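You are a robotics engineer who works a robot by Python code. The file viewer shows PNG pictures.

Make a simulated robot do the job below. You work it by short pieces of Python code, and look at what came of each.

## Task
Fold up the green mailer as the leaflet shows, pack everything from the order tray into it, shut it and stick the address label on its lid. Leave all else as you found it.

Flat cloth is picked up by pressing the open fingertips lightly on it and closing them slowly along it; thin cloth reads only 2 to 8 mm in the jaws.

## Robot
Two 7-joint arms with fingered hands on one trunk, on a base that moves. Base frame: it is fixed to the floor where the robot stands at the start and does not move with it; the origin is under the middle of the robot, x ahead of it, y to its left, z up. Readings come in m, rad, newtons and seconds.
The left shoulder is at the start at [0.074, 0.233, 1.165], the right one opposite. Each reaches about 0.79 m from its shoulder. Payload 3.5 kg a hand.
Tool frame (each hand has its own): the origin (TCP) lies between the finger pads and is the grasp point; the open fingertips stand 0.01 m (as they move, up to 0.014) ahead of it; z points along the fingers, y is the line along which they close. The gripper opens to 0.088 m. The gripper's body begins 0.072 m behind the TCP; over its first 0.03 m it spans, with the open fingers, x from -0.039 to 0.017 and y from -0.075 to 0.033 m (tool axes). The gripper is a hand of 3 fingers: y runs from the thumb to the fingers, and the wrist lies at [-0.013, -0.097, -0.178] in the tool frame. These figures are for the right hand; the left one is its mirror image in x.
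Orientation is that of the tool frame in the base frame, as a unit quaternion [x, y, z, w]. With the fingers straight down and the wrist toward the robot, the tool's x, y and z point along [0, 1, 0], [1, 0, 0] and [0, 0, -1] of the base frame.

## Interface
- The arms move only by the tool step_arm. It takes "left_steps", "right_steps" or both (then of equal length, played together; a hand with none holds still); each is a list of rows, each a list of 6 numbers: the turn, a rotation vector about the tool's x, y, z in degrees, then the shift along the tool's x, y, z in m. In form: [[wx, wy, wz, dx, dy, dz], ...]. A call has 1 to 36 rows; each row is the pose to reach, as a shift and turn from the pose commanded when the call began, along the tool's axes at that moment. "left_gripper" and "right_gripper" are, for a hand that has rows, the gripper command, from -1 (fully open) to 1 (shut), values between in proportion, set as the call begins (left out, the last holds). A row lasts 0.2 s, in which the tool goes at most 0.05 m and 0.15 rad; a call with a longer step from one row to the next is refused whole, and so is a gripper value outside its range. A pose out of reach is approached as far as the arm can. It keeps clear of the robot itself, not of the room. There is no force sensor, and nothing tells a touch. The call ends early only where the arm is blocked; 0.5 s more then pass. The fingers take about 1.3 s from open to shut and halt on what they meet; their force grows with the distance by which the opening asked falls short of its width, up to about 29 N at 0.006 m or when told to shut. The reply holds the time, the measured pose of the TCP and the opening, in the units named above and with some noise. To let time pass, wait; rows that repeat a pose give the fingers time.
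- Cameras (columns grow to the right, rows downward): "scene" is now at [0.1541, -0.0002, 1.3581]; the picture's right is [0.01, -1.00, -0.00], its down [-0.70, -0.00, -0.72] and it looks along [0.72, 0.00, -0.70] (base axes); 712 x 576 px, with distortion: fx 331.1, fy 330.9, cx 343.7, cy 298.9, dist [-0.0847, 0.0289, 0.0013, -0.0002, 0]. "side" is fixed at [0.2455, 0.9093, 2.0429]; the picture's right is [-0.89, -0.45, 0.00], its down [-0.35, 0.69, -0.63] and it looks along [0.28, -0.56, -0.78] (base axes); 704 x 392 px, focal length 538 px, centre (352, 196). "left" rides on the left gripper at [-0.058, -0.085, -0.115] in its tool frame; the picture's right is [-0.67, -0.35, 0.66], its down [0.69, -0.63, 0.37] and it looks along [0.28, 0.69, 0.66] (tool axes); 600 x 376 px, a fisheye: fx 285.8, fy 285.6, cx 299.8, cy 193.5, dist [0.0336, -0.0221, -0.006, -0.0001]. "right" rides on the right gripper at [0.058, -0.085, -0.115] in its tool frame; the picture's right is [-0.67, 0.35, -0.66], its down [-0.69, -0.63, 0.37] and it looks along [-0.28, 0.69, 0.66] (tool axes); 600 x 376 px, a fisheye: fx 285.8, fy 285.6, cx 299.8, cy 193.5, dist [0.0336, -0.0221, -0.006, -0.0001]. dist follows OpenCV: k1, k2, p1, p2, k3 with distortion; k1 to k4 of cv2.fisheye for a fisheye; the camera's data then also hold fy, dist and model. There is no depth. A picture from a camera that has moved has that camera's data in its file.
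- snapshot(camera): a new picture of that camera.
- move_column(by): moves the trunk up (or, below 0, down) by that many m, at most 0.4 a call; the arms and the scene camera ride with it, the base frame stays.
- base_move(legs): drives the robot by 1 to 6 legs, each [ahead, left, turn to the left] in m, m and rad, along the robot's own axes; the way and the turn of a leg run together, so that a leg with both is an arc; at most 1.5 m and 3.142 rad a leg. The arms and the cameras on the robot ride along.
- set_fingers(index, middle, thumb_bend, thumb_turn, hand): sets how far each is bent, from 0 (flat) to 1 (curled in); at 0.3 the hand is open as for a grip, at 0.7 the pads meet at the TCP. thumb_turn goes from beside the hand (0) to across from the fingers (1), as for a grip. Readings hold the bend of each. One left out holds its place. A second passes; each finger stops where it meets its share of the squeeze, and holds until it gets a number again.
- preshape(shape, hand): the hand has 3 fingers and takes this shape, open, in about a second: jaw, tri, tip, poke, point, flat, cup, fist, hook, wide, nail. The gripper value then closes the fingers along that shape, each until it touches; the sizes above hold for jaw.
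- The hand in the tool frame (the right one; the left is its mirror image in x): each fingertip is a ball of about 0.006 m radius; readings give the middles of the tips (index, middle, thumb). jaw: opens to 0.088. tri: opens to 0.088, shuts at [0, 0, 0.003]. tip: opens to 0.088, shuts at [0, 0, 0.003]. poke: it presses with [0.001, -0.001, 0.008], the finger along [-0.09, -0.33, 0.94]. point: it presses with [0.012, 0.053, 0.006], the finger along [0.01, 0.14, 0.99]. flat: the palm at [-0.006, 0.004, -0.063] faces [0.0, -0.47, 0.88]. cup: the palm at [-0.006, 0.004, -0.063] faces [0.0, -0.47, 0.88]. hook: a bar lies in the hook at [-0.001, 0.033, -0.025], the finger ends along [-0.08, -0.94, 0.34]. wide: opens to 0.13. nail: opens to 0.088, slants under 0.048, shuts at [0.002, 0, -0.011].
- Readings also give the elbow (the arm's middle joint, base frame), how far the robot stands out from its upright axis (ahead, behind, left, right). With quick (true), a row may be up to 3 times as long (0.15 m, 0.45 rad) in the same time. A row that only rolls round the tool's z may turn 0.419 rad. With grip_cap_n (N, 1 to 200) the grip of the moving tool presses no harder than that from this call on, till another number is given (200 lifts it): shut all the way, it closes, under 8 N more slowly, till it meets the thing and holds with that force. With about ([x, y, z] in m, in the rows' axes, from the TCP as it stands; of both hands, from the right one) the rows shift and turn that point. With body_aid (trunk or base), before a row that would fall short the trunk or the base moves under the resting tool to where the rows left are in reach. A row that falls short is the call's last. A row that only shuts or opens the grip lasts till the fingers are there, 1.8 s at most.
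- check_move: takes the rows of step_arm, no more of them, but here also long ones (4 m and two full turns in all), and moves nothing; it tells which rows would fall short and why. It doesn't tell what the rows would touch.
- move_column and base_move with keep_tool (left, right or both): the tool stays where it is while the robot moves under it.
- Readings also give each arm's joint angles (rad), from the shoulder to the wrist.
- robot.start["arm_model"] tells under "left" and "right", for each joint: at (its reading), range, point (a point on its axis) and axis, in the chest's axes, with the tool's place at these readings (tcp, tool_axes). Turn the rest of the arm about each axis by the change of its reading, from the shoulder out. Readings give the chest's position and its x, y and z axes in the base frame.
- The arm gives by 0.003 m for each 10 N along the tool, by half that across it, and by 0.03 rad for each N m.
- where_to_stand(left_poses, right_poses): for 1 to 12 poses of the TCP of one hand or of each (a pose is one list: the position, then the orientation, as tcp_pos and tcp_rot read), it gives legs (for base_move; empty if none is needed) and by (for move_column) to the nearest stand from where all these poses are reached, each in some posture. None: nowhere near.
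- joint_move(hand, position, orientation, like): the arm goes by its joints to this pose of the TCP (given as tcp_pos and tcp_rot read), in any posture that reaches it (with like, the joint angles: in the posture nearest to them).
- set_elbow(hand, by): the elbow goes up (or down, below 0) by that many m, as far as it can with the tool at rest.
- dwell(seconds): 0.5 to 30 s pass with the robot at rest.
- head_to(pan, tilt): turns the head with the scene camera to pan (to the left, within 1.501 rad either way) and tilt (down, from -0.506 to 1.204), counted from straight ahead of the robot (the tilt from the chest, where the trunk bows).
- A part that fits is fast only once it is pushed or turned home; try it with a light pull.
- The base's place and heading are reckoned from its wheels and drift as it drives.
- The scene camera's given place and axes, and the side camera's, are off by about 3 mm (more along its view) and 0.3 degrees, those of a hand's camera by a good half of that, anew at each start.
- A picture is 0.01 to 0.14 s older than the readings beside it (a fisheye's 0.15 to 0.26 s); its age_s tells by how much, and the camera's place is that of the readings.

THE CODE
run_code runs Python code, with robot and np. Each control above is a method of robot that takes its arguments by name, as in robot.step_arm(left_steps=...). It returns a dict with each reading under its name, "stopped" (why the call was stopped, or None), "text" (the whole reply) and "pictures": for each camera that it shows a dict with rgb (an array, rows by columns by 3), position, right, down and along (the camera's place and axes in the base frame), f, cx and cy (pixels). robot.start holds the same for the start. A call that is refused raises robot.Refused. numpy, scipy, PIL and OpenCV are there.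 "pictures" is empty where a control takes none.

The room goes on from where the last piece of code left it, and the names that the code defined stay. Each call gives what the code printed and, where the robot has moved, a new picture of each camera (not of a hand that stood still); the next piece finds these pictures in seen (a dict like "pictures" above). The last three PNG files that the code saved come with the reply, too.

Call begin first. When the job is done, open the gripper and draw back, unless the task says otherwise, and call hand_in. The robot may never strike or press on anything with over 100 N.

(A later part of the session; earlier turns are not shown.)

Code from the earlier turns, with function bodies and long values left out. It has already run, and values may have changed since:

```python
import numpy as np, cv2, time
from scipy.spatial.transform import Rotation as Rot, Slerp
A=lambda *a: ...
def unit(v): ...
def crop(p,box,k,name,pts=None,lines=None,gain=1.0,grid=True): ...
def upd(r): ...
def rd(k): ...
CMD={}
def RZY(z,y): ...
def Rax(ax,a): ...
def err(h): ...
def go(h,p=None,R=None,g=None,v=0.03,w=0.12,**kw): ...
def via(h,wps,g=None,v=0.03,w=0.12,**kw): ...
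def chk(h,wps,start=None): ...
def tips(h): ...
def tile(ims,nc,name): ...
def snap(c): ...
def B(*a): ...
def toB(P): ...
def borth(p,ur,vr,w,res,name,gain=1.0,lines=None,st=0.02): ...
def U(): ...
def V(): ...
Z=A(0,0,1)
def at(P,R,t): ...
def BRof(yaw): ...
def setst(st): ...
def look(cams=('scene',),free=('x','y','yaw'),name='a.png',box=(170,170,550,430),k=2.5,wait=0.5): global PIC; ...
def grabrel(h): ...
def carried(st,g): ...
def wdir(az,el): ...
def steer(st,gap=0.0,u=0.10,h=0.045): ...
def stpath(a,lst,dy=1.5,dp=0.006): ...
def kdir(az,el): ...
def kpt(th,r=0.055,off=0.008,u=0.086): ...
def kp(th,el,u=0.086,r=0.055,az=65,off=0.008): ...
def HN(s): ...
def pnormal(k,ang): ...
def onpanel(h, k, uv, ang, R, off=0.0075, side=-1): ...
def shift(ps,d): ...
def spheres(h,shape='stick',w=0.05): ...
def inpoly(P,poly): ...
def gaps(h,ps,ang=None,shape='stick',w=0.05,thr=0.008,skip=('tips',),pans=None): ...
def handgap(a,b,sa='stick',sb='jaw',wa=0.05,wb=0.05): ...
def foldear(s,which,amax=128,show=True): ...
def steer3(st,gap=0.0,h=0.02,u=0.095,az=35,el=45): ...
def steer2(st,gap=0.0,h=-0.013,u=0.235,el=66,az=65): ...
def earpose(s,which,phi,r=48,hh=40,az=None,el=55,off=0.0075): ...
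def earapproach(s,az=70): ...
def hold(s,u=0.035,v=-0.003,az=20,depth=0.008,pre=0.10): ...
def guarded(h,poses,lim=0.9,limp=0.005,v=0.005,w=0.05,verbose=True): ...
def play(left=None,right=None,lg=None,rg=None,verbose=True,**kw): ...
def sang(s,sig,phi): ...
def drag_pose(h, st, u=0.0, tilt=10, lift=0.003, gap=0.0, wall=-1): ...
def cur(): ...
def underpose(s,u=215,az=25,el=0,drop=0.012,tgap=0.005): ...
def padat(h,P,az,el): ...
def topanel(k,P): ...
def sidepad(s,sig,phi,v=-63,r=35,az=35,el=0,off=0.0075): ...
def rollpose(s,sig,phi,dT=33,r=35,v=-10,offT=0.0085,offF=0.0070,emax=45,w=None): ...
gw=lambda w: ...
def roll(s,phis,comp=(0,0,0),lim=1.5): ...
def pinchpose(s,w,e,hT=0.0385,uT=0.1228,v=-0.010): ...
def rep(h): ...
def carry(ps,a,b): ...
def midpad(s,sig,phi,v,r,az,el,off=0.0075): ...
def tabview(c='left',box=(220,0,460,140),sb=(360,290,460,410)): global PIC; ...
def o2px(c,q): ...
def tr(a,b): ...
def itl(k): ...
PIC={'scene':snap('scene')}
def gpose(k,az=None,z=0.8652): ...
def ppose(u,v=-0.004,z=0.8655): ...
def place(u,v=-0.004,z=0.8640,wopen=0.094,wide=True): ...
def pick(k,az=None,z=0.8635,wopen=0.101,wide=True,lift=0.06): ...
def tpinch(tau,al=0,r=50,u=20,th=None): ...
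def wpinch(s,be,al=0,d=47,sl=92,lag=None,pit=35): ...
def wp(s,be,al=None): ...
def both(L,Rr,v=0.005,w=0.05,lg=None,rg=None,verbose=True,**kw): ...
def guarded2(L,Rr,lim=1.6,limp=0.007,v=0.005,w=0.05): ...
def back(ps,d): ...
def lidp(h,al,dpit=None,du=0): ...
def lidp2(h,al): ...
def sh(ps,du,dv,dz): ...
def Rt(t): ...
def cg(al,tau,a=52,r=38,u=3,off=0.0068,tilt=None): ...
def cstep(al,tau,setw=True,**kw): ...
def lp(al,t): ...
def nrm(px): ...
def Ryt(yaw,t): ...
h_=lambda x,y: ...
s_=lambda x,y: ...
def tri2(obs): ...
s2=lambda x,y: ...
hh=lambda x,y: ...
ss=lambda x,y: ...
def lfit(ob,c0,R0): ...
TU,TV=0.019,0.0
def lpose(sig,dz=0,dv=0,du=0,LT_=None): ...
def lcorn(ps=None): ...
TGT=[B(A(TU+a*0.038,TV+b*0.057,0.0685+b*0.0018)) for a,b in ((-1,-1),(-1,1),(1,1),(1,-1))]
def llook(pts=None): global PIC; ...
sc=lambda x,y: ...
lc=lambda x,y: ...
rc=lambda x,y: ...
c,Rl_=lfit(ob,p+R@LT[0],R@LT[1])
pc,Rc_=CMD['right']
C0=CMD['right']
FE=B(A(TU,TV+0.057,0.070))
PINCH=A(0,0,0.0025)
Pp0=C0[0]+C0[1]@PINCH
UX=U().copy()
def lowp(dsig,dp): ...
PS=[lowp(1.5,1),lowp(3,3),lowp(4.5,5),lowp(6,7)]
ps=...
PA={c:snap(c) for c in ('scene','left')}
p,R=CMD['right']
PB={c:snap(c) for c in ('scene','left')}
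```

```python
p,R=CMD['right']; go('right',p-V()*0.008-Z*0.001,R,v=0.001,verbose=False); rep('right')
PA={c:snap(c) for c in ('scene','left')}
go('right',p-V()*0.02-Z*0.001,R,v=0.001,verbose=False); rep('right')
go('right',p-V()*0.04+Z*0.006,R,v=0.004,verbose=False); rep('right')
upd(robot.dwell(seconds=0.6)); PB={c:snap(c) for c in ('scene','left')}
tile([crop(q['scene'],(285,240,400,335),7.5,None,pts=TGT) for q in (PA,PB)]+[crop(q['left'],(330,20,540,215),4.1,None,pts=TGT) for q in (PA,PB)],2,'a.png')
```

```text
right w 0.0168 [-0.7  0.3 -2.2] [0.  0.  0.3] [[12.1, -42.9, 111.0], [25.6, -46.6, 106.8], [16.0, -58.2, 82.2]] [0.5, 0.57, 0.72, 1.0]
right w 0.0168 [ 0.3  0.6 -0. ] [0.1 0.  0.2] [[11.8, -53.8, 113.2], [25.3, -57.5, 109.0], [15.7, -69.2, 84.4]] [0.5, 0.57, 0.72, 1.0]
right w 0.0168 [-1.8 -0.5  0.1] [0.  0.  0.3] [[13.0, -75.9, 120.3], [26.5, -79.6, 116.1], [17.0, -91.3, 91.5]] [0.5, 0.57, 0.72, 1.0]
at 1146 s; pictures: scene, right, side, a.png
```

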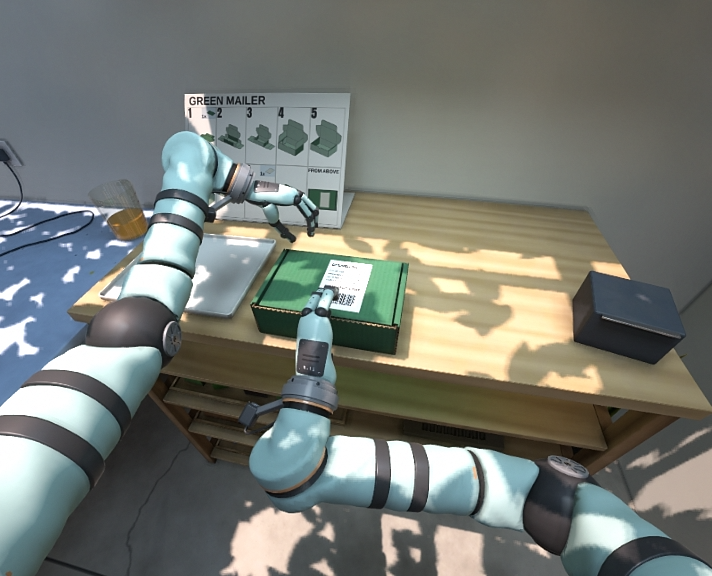

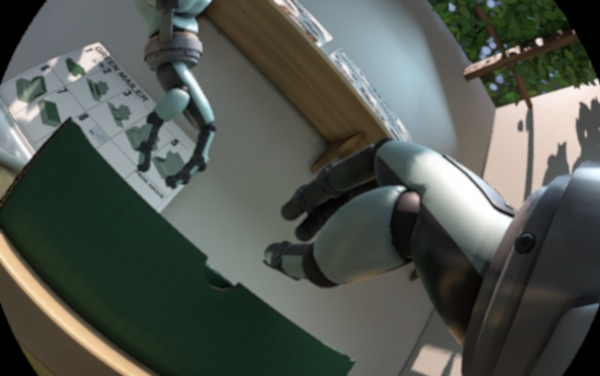

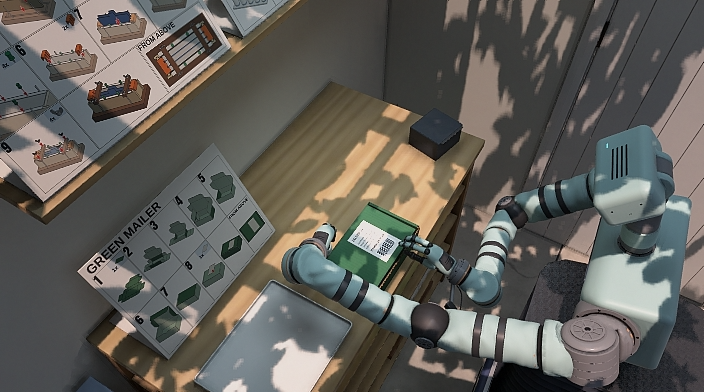

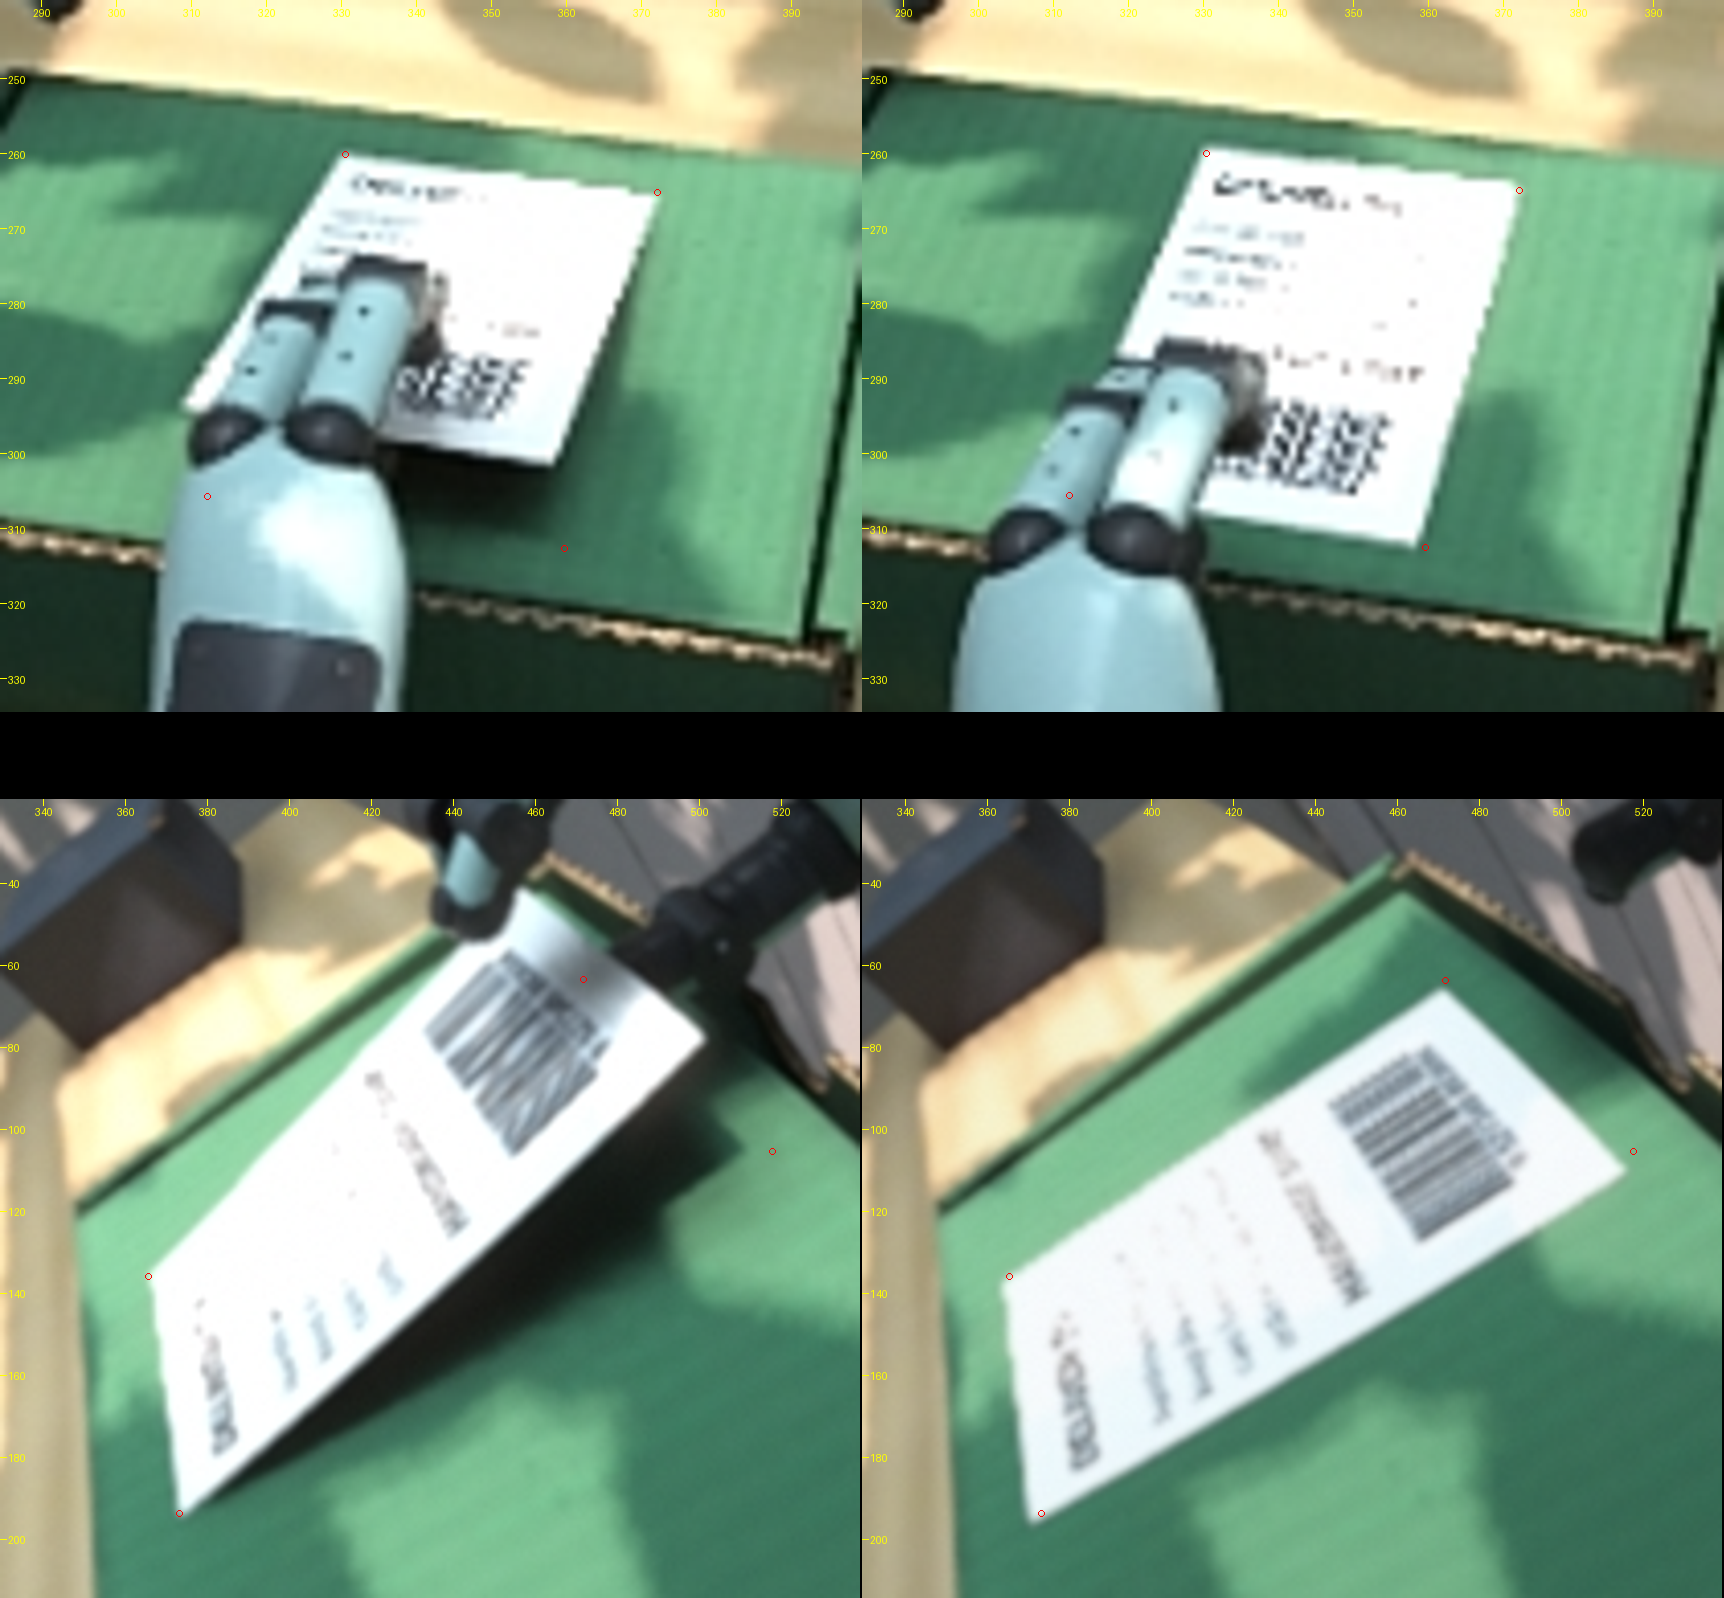

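```python
p,R=CMD['right']
W=[(p-V()*0.01+Z*0.03,R),(A(0.50,0.0,1.0),Ryt(10,50))]
print(chk('right',W)); via('right',W,g=gw(0.05),v=0.02,w=0.08,grip_cap_n=200)
RP=RZY(-Z,unit(U()+0.8*V()))
def hl(v): return 0.0710-(0.0753-v)*0.032
def pp(u,v,d): return (B(A(u,v,hl(v)+0.009+d)),RP)
LWp=[(B(A(-0.03,0.04,0.125)),RP),pp(TU,0,0.015)]
print(chk('left',LWp+[pp(TU+0.022,0.04,0),pp(TU+0.022,-0.04,0),pp(TU-0.022,-0.04,0)]),handgap(CMD['right'],pp(TU+0.022,-0.04,0),'jaw','jaw',0.05,0))
via('left',LWp,g=1,v=0.012,w=0.08,grip_cap_n=200)
rep('left')
for d in (0.005,0.002,0,-0.001,-0.002,-0.003,-0.004,-0.005):
    go('left',*pp(TU,0,d),v=0.002,verbose=False); e=err('left')
    print(d,(e[0]*1000).round(1),e[1].round(1),(toB(tips('left'))[:,2]*1000).round(1),rd('left_bend'))
    if e[0][2]>0.0042 or np.linalg.norm(e[1])>1.6: print('firm'); break
upd(robot.dwell(seconds=1.5)); rep('left')
PB={c:snap(c) for c in ('scene','left','right')}
tile([crop(PB['scene'],(245,225,415,365),5.4,None,pts=TGT),crop(PB['right'],(0,0,400,300),2.3,None,pts=TGT)],2,'a.png')
```

```text
every row is in reach
right fingertips at the last pose, as now bent (base frame): [[0.52, 0.008, 1.015], [0.517, -0.006, 1.012], [0.498, 0.0, 0.993]]
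right at [0.5011 0.0006 0.9985] err mm [ 1.1  0.6 -1.5] deg [-0.2  0.1 -0.1] w 0.0479
every row is in reach
left fingertips at the last pose, as now bent (base frame): [[0.51, 0.207, 0.923], [0.522, 0.214, 0.924], [0.495, 0.238, 0.924]] tips/palm 131
left at [0.5442 0.1962 0.9445] err mm [ 0.4 -0.9  0.9] deg [-0.1  0.2  0.2] w 0.0
left w 0.0000 [ 0.4 -0.9  0.9] [-0.1  0.2  0.2] [[18.8, -6.1, 92.3], [15.9, 10.5, 90.3], [19.6, 3.9, 93.7]] [0.73, 0.71, 0.74, 1.0]
0.005 [-1.3  0.5 -1.5] [-0.1  0.2  0.2] [79.9 77.9 81.3] [0.73, 0.71, 0.74, 1.0]
0.002 [-0.1 -0.1 -0.5] [-0.1  0.2  0.2] [77.9 75.9 79.3] [0.73, 0.71, 0.74, 1.0]
0 [0.  0.2 1.4] [-0.   0.1  0.2] [77.8 77.5 79.2] [0.73, 0.71, 0.74, 1.0]
-0.001 [-0.1 -0.2  2.3] [-0.1  0.1  0.2] [77.7 76.6 79.1] [0.73, 0.71, 0.74, 1.0]
-0.002 [-0.1 -0.3  3.1] [-0.1  0.1  0.2] [77.5 76.4 78.6] [0.73, 0.71, 0.75, 1.0]
-0.003 [-0.3 -0.3  4. ] [-0.1  0.1  0.2] [77.4 76.3 80.2] [0.73, 0.72, 0.75, 1.0]
-0.004 [-2.  -1.5  4.8] [-0.1 -0.   0.1] [77.2 76.1 79.2] [0.73, 0.72, 0.75, 1.0]
firm
left w 0.0000 [-1.9 -1.5  4.8] [-0.1 -0.   0.1] [[19.6, -8.3, 77.2], [14.5, 7.7, 76.1], [21.5, 1.9, 79.2]] [0.73, 0.72, 0.75, 1.0]
at 1159 s; pictures: scene, right, left, side, a.png
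```

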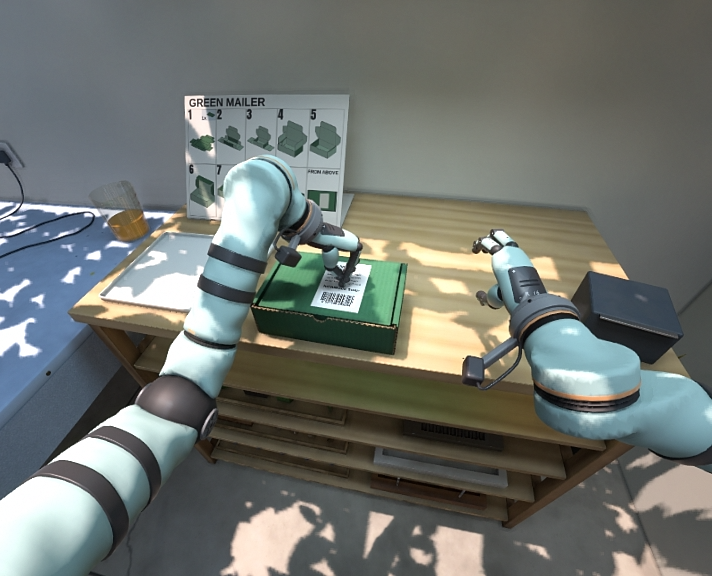

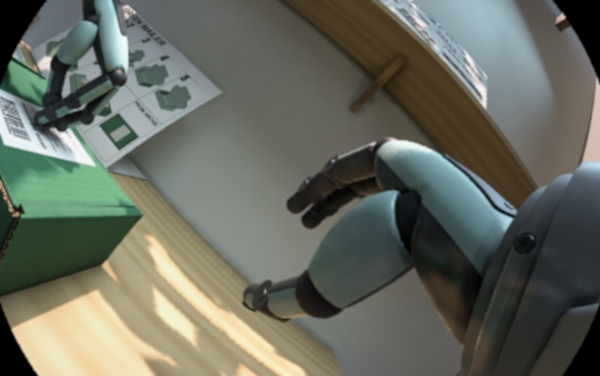

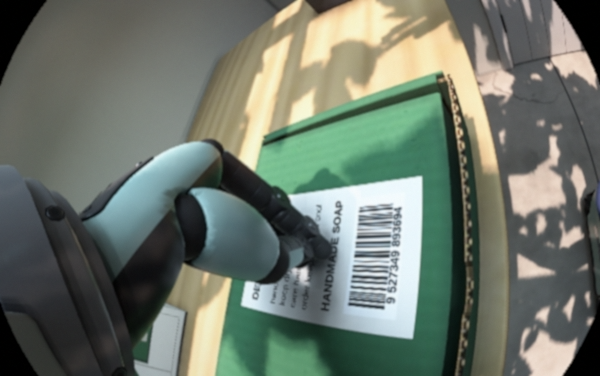

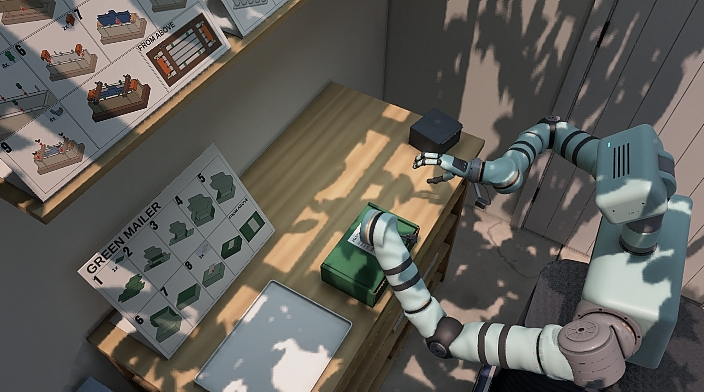

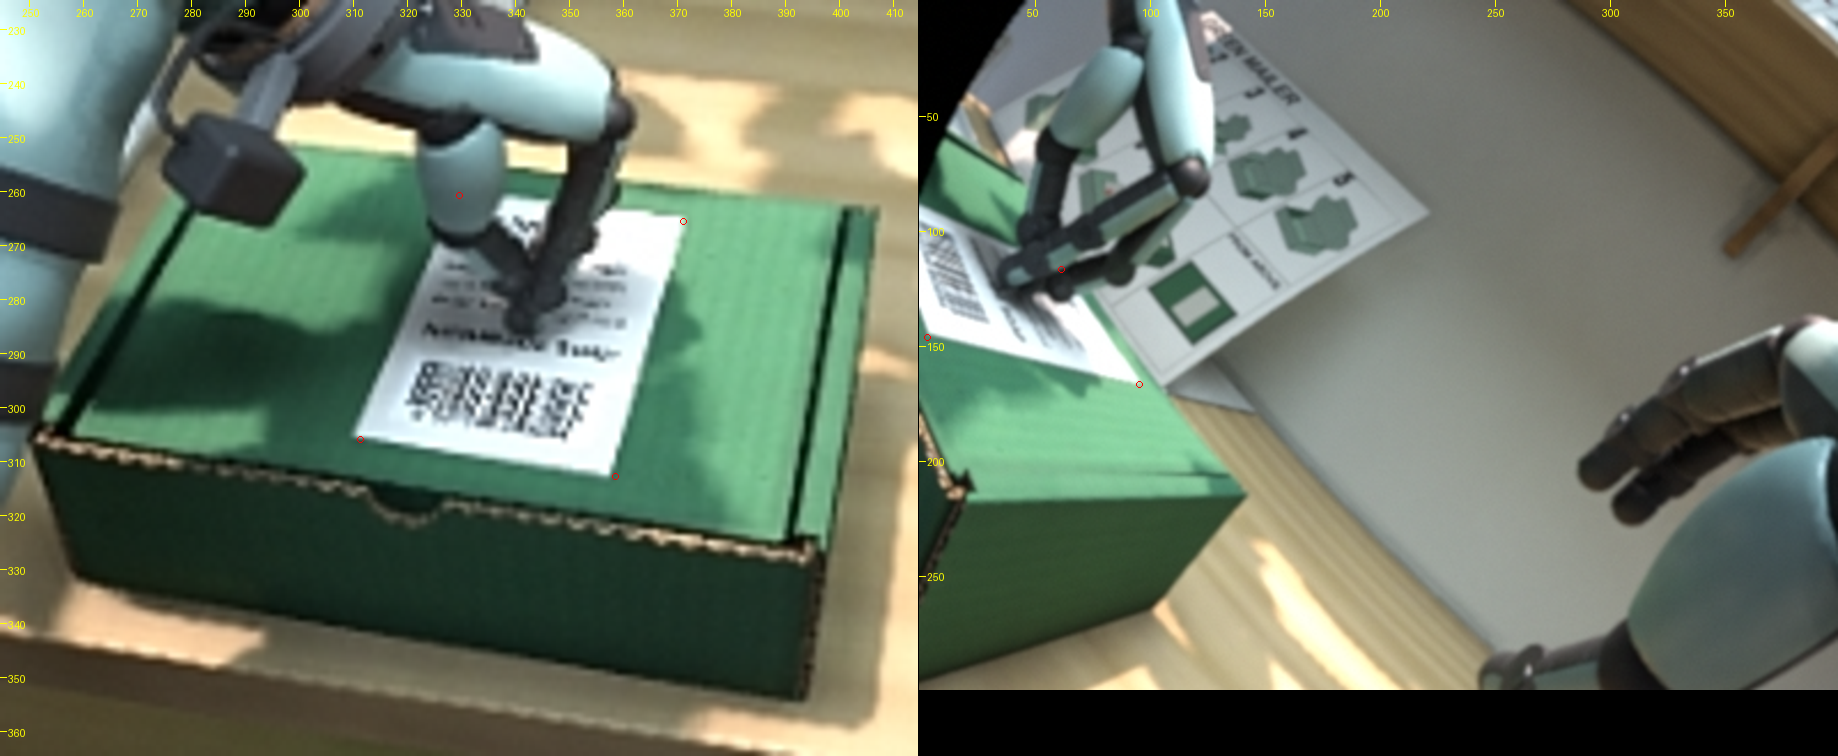

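```python
go('left',*pp(TU,0,0.010),v=0.003,verbose=False)
for du,v in [(0,0.04),(0.023,0.042),(0.023,0),(0.023,-0.04),(0,-0.04),(-0.024,-0.04),(-0.024,0),(-0.024,0.042)]:
    u=TU-0.001+du
    go('left',*pp(u,v,0.010),v=0.012,verbose=False)
    go('left',*pp(u,v,0.003),v=0.004,verbose=False)
    go('left',*pp(u,v,-0.002),v=0.0017,verbose=False)
    upd(robot.dwell(seconds=1.0)); e=err('left'); print(du,v,(e[0]*1000).round(1),e[1].round(1),(toB(tips('left'))[:,2]*1000).round(1))
    go('left',*pp(u,v,0.010),v=0.004,verbose=False)
    if e[0][2]>0.007: print('GUARD'); break
go('left',*pp(-0.04,0.05,0.05),v=0.012)
upd(robot.dwell(seconds=0.6))
PB={c:snap(c) for c in ('scene','left','right')}
tile([crop(PB['scene'],(245,225,415,365),5.4,None,pts=TGT),crop(PB['left'],(200,20,560,330),2.5,None,pts=TGT)],2,'a.png')
```

```text
0 0.04 [-0.7 -0.3  2.1] [0.  0.  0.1] [77.8 76.7 80.4]
0.023 0.042 [-1.9  0.5  0.9] [0.1 0.  0.1] [76.9 75.5 79.2]
0.023 0 [-1.7 -0.   1.5] [0.  0.  0.1] [76.2 75.8 78.5]
0.023 -0.04 [-0.3  1.5  0.5] [-0.1 -0.   0.2] [73.9 73.5 77.4]
0 -0.04 [-0.5  0.7  1.9] [0.1 0.  0.2] [75.3 74.  78.8]
-0.024 -0.04 [-0.4  2.6  2.5] [0.1 0.1 0.1] [75.9 76.4 79.4]
-0.024 0 [-0.6  1.7  1.5] [0.1 0.  0.1] [76.2 76.7 79.2]
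-0.024 0.042 [0.  1.2 0.3] [0.2 0.2 0.2] [77.4 75.5 80.2]
left at [0.597  0.2531 0.9787] err mm [-1.6  1.5 -1.5] deg [0.  0.3 0.2] w 0.0
at 1200 s; pictures: scene, left, side, a.png
```

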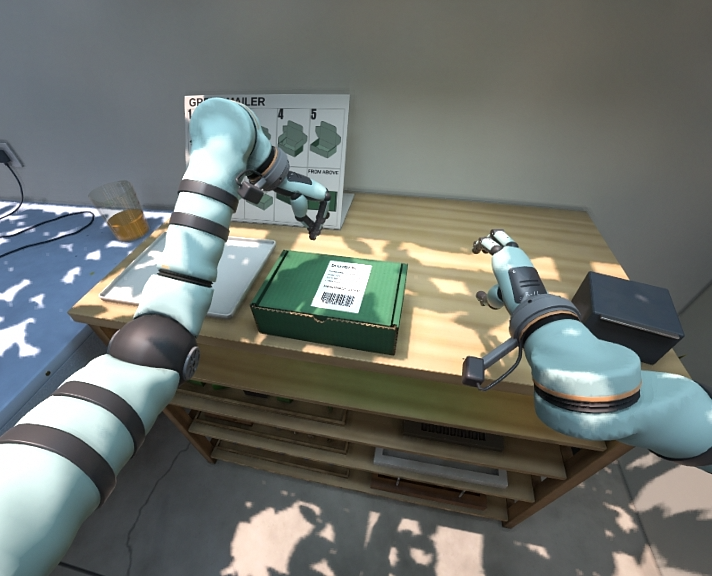

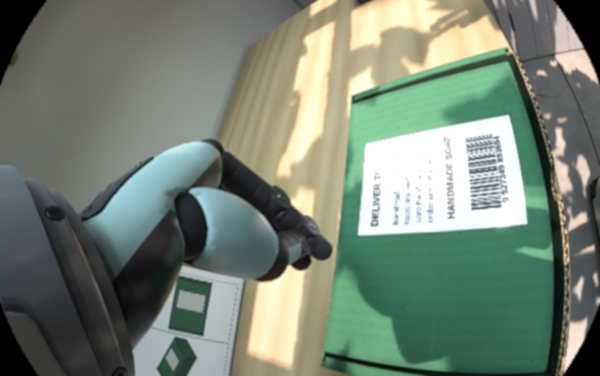

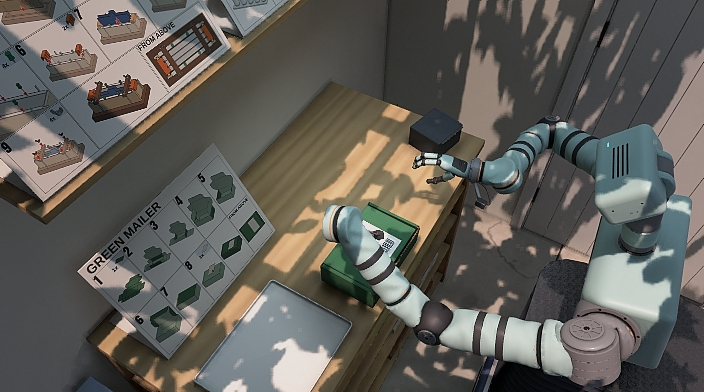

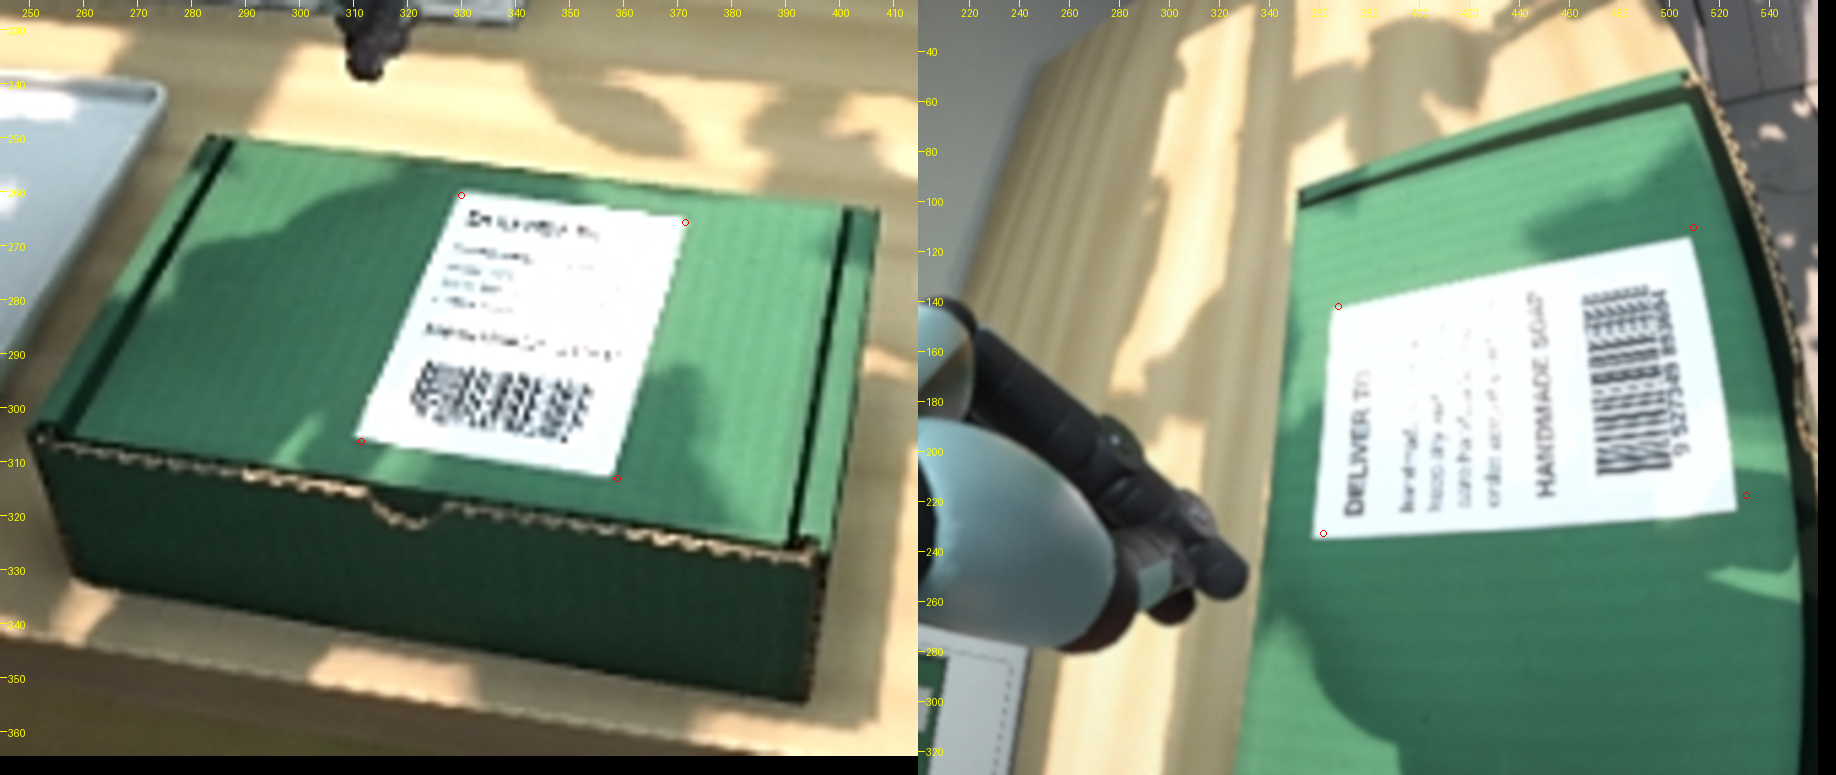

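```python
VIEWP=CMD['left']; PA=PB
go('left',*pp(TU,-0.012,0.012),v=0.012,verbose=False)
go('left',*pp(TU,-0.012,0.003),v=0.004,verbose=False)
go('left',*pp(TU,-0.012,-0.001),v=0.0015)
Q0=snap('left'); t0=toB(tips('left'))
go('left',*pp(TU,-0.003,-0.001),v=0.0012)
upd(robot.dwell(seconds=0.6)); Q1=snap('left'); print(((toB(tips('left'))-t0)*1000).round(1))
go('left',*pp(TU,-0.003,0.012),v=0.003,verbose=False)
go('left',*VIEWP,v=0.012)
upd(robot.dwell(seconds=0.6))
PB={c:snap(c) for c in ('scene','left','right')}
ims=[borth(q,(-0.14,0.14),(-0.10,0.10),0.0685,0.0003,None) for q in (PA['left'],PB['left'],Q0,Q1)]
tile(ims,2,'a.png')
```

```text
left at [0.5308 0.2006 0.9282] err mm [-1.   2.5  1. ] deg [0.  0.3 0.2] w 0.0
left at [0.5393 0.1996 0.9283] err mm [-1.5  2.3  0.8] deg [0.2 0.3 0.2] w 0.0
[[ 0.3  8.5  0.1]
 [-0.2  8.9  1.4]
 [ 0.3  8.5  0.1]]
left at [0.5979 0.2517 0.9801] err mm [-0.7  0.1 -0.1] deg [ 0.   0.3 -0. ] w 0.0
at 1209 s; pictures: scene, side, a.png
```

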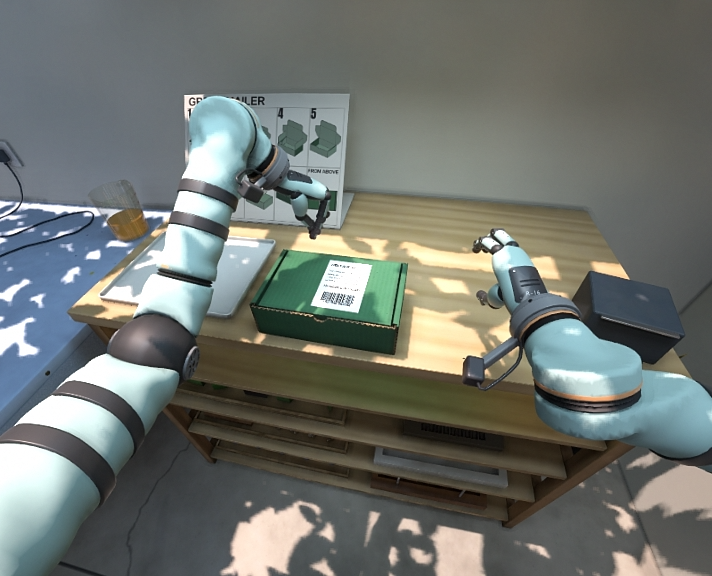

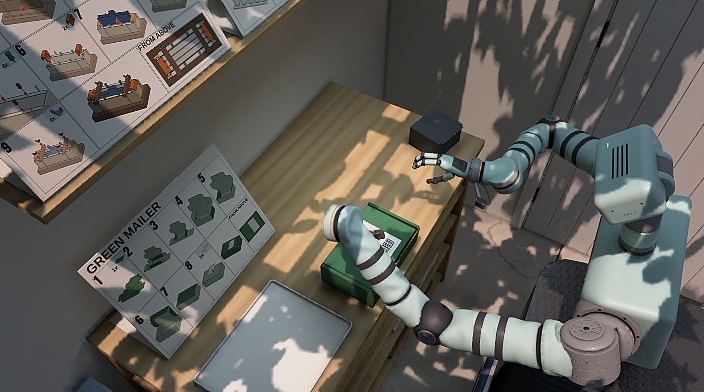

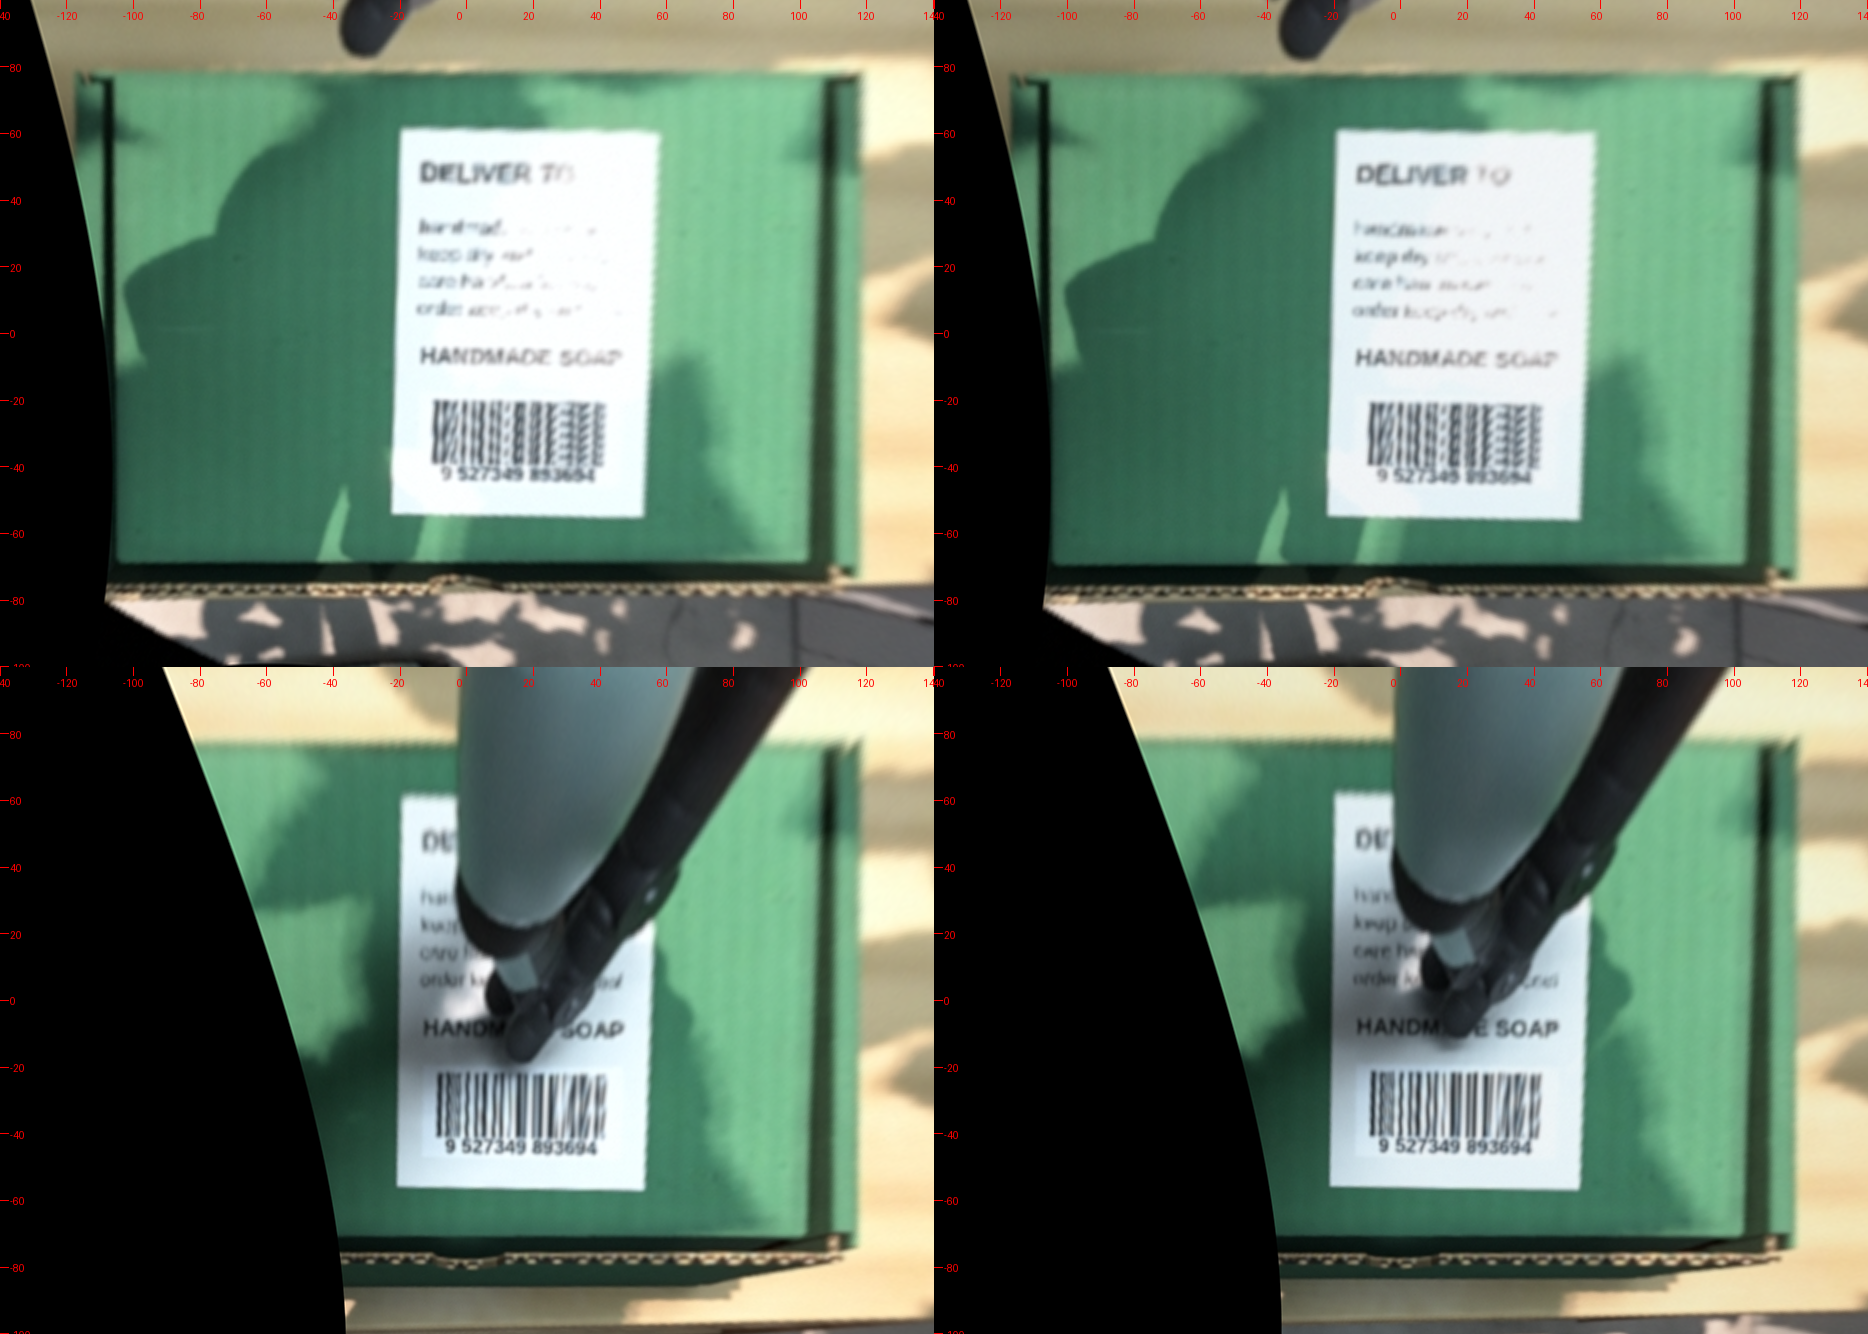

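```python
for du,v in [(-0.022,0.043),(0.023,0.043),(0.022,-0.038)]:
    u=TU+du
    go('left',*pp(u,v,0.012),v=0.012,verbose=False)
    go('left',*pp(u,v,0.003),v=0.004,verbose=False)
    for d in (-0.0015,-0.0025,-0.0035,-0.0045):
        go('left',*pp(u,v,d),v=0.0015,verbose=False); e=err('left')
        if e[0][2]>=0.0022: break
    upd(robot.dwell(seconds=1.2)); e=err('left'); print(du,v,d,(e[0]*1000).round(1),e[1].round(1))
    go('left',*pp(u,v,0.012),v=0.004,verbose=False)
LWp=[pp(0.0,0.0,0.06),(A(0.48,0.40,1.05),RZY(-Z,A(1,-0.5,0)))]
RW=[(A(0.45,-0.06,1.05),Ryt(5,35))]
print(chk('left',LWp),chk('right',RW))
via('left',LWp[:1],v=0.012); via('left',LWp[1:],g=-1,v=0.02,w=0.08)
via('right',RW,g=-1,v=0.02,w=0.08)
upd(robot.head_to(pan=0.1,tilt=0.55))
upd(robot.dwell(seconds=10))
look(cams=('scene','side','left','right'),free=None,box=(200,200,500,430),k=3)
tile([crop(PIC['scene'],(230,220,420,370),4.8,None),crop(PIC['side'],(300,185,440,315),5.6,None,gain=1.3)],2,'b.png')
```

```text
-0.022 0.043 -0.0035 [-1.   0.6  2.8] [-0.   0.1  0.2]
0.023 0.043 -0.0035 [-1.1  0.6  2.9] [-0.1  0.1  0.2]
0.022 -0.038 -0.0035 [-1.9  0.9  2.7] [-0.   0.1  0.1]
every row is in reach
left fingertips at the last pose, as now bent (base frame): [[0.473, 0.4, 1.05], [0.484, 0.41, 1.048], [0.486, 0.4, 1.052]] every row is in reach
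right fingertips at the last pose, as now bent (base frame): [[0.477, -0.053, 1.065], [0.479, -0.067, 1.064], [0.427, -0.062, 1.029]]
left at [0.5438 0.2186 0.9883] err mm [-1.6  2.6 -0.3] deg [-0.1  0.3  0.1] w 0.0
left at [0.4798 0.4021 1.0499] err mm [-0.2  2.1 -0.1] deg [ 0.1 -0.1 -0.1] w 0.0866
right at [ 0.45   -0.0592  1.0488] err mm [ 0.   0.8 -1.2] deg [-0.1  0.1  0.3] w 0.0819
at 1247 s; pictures: scene, right, left, side, a.png, b.png
```

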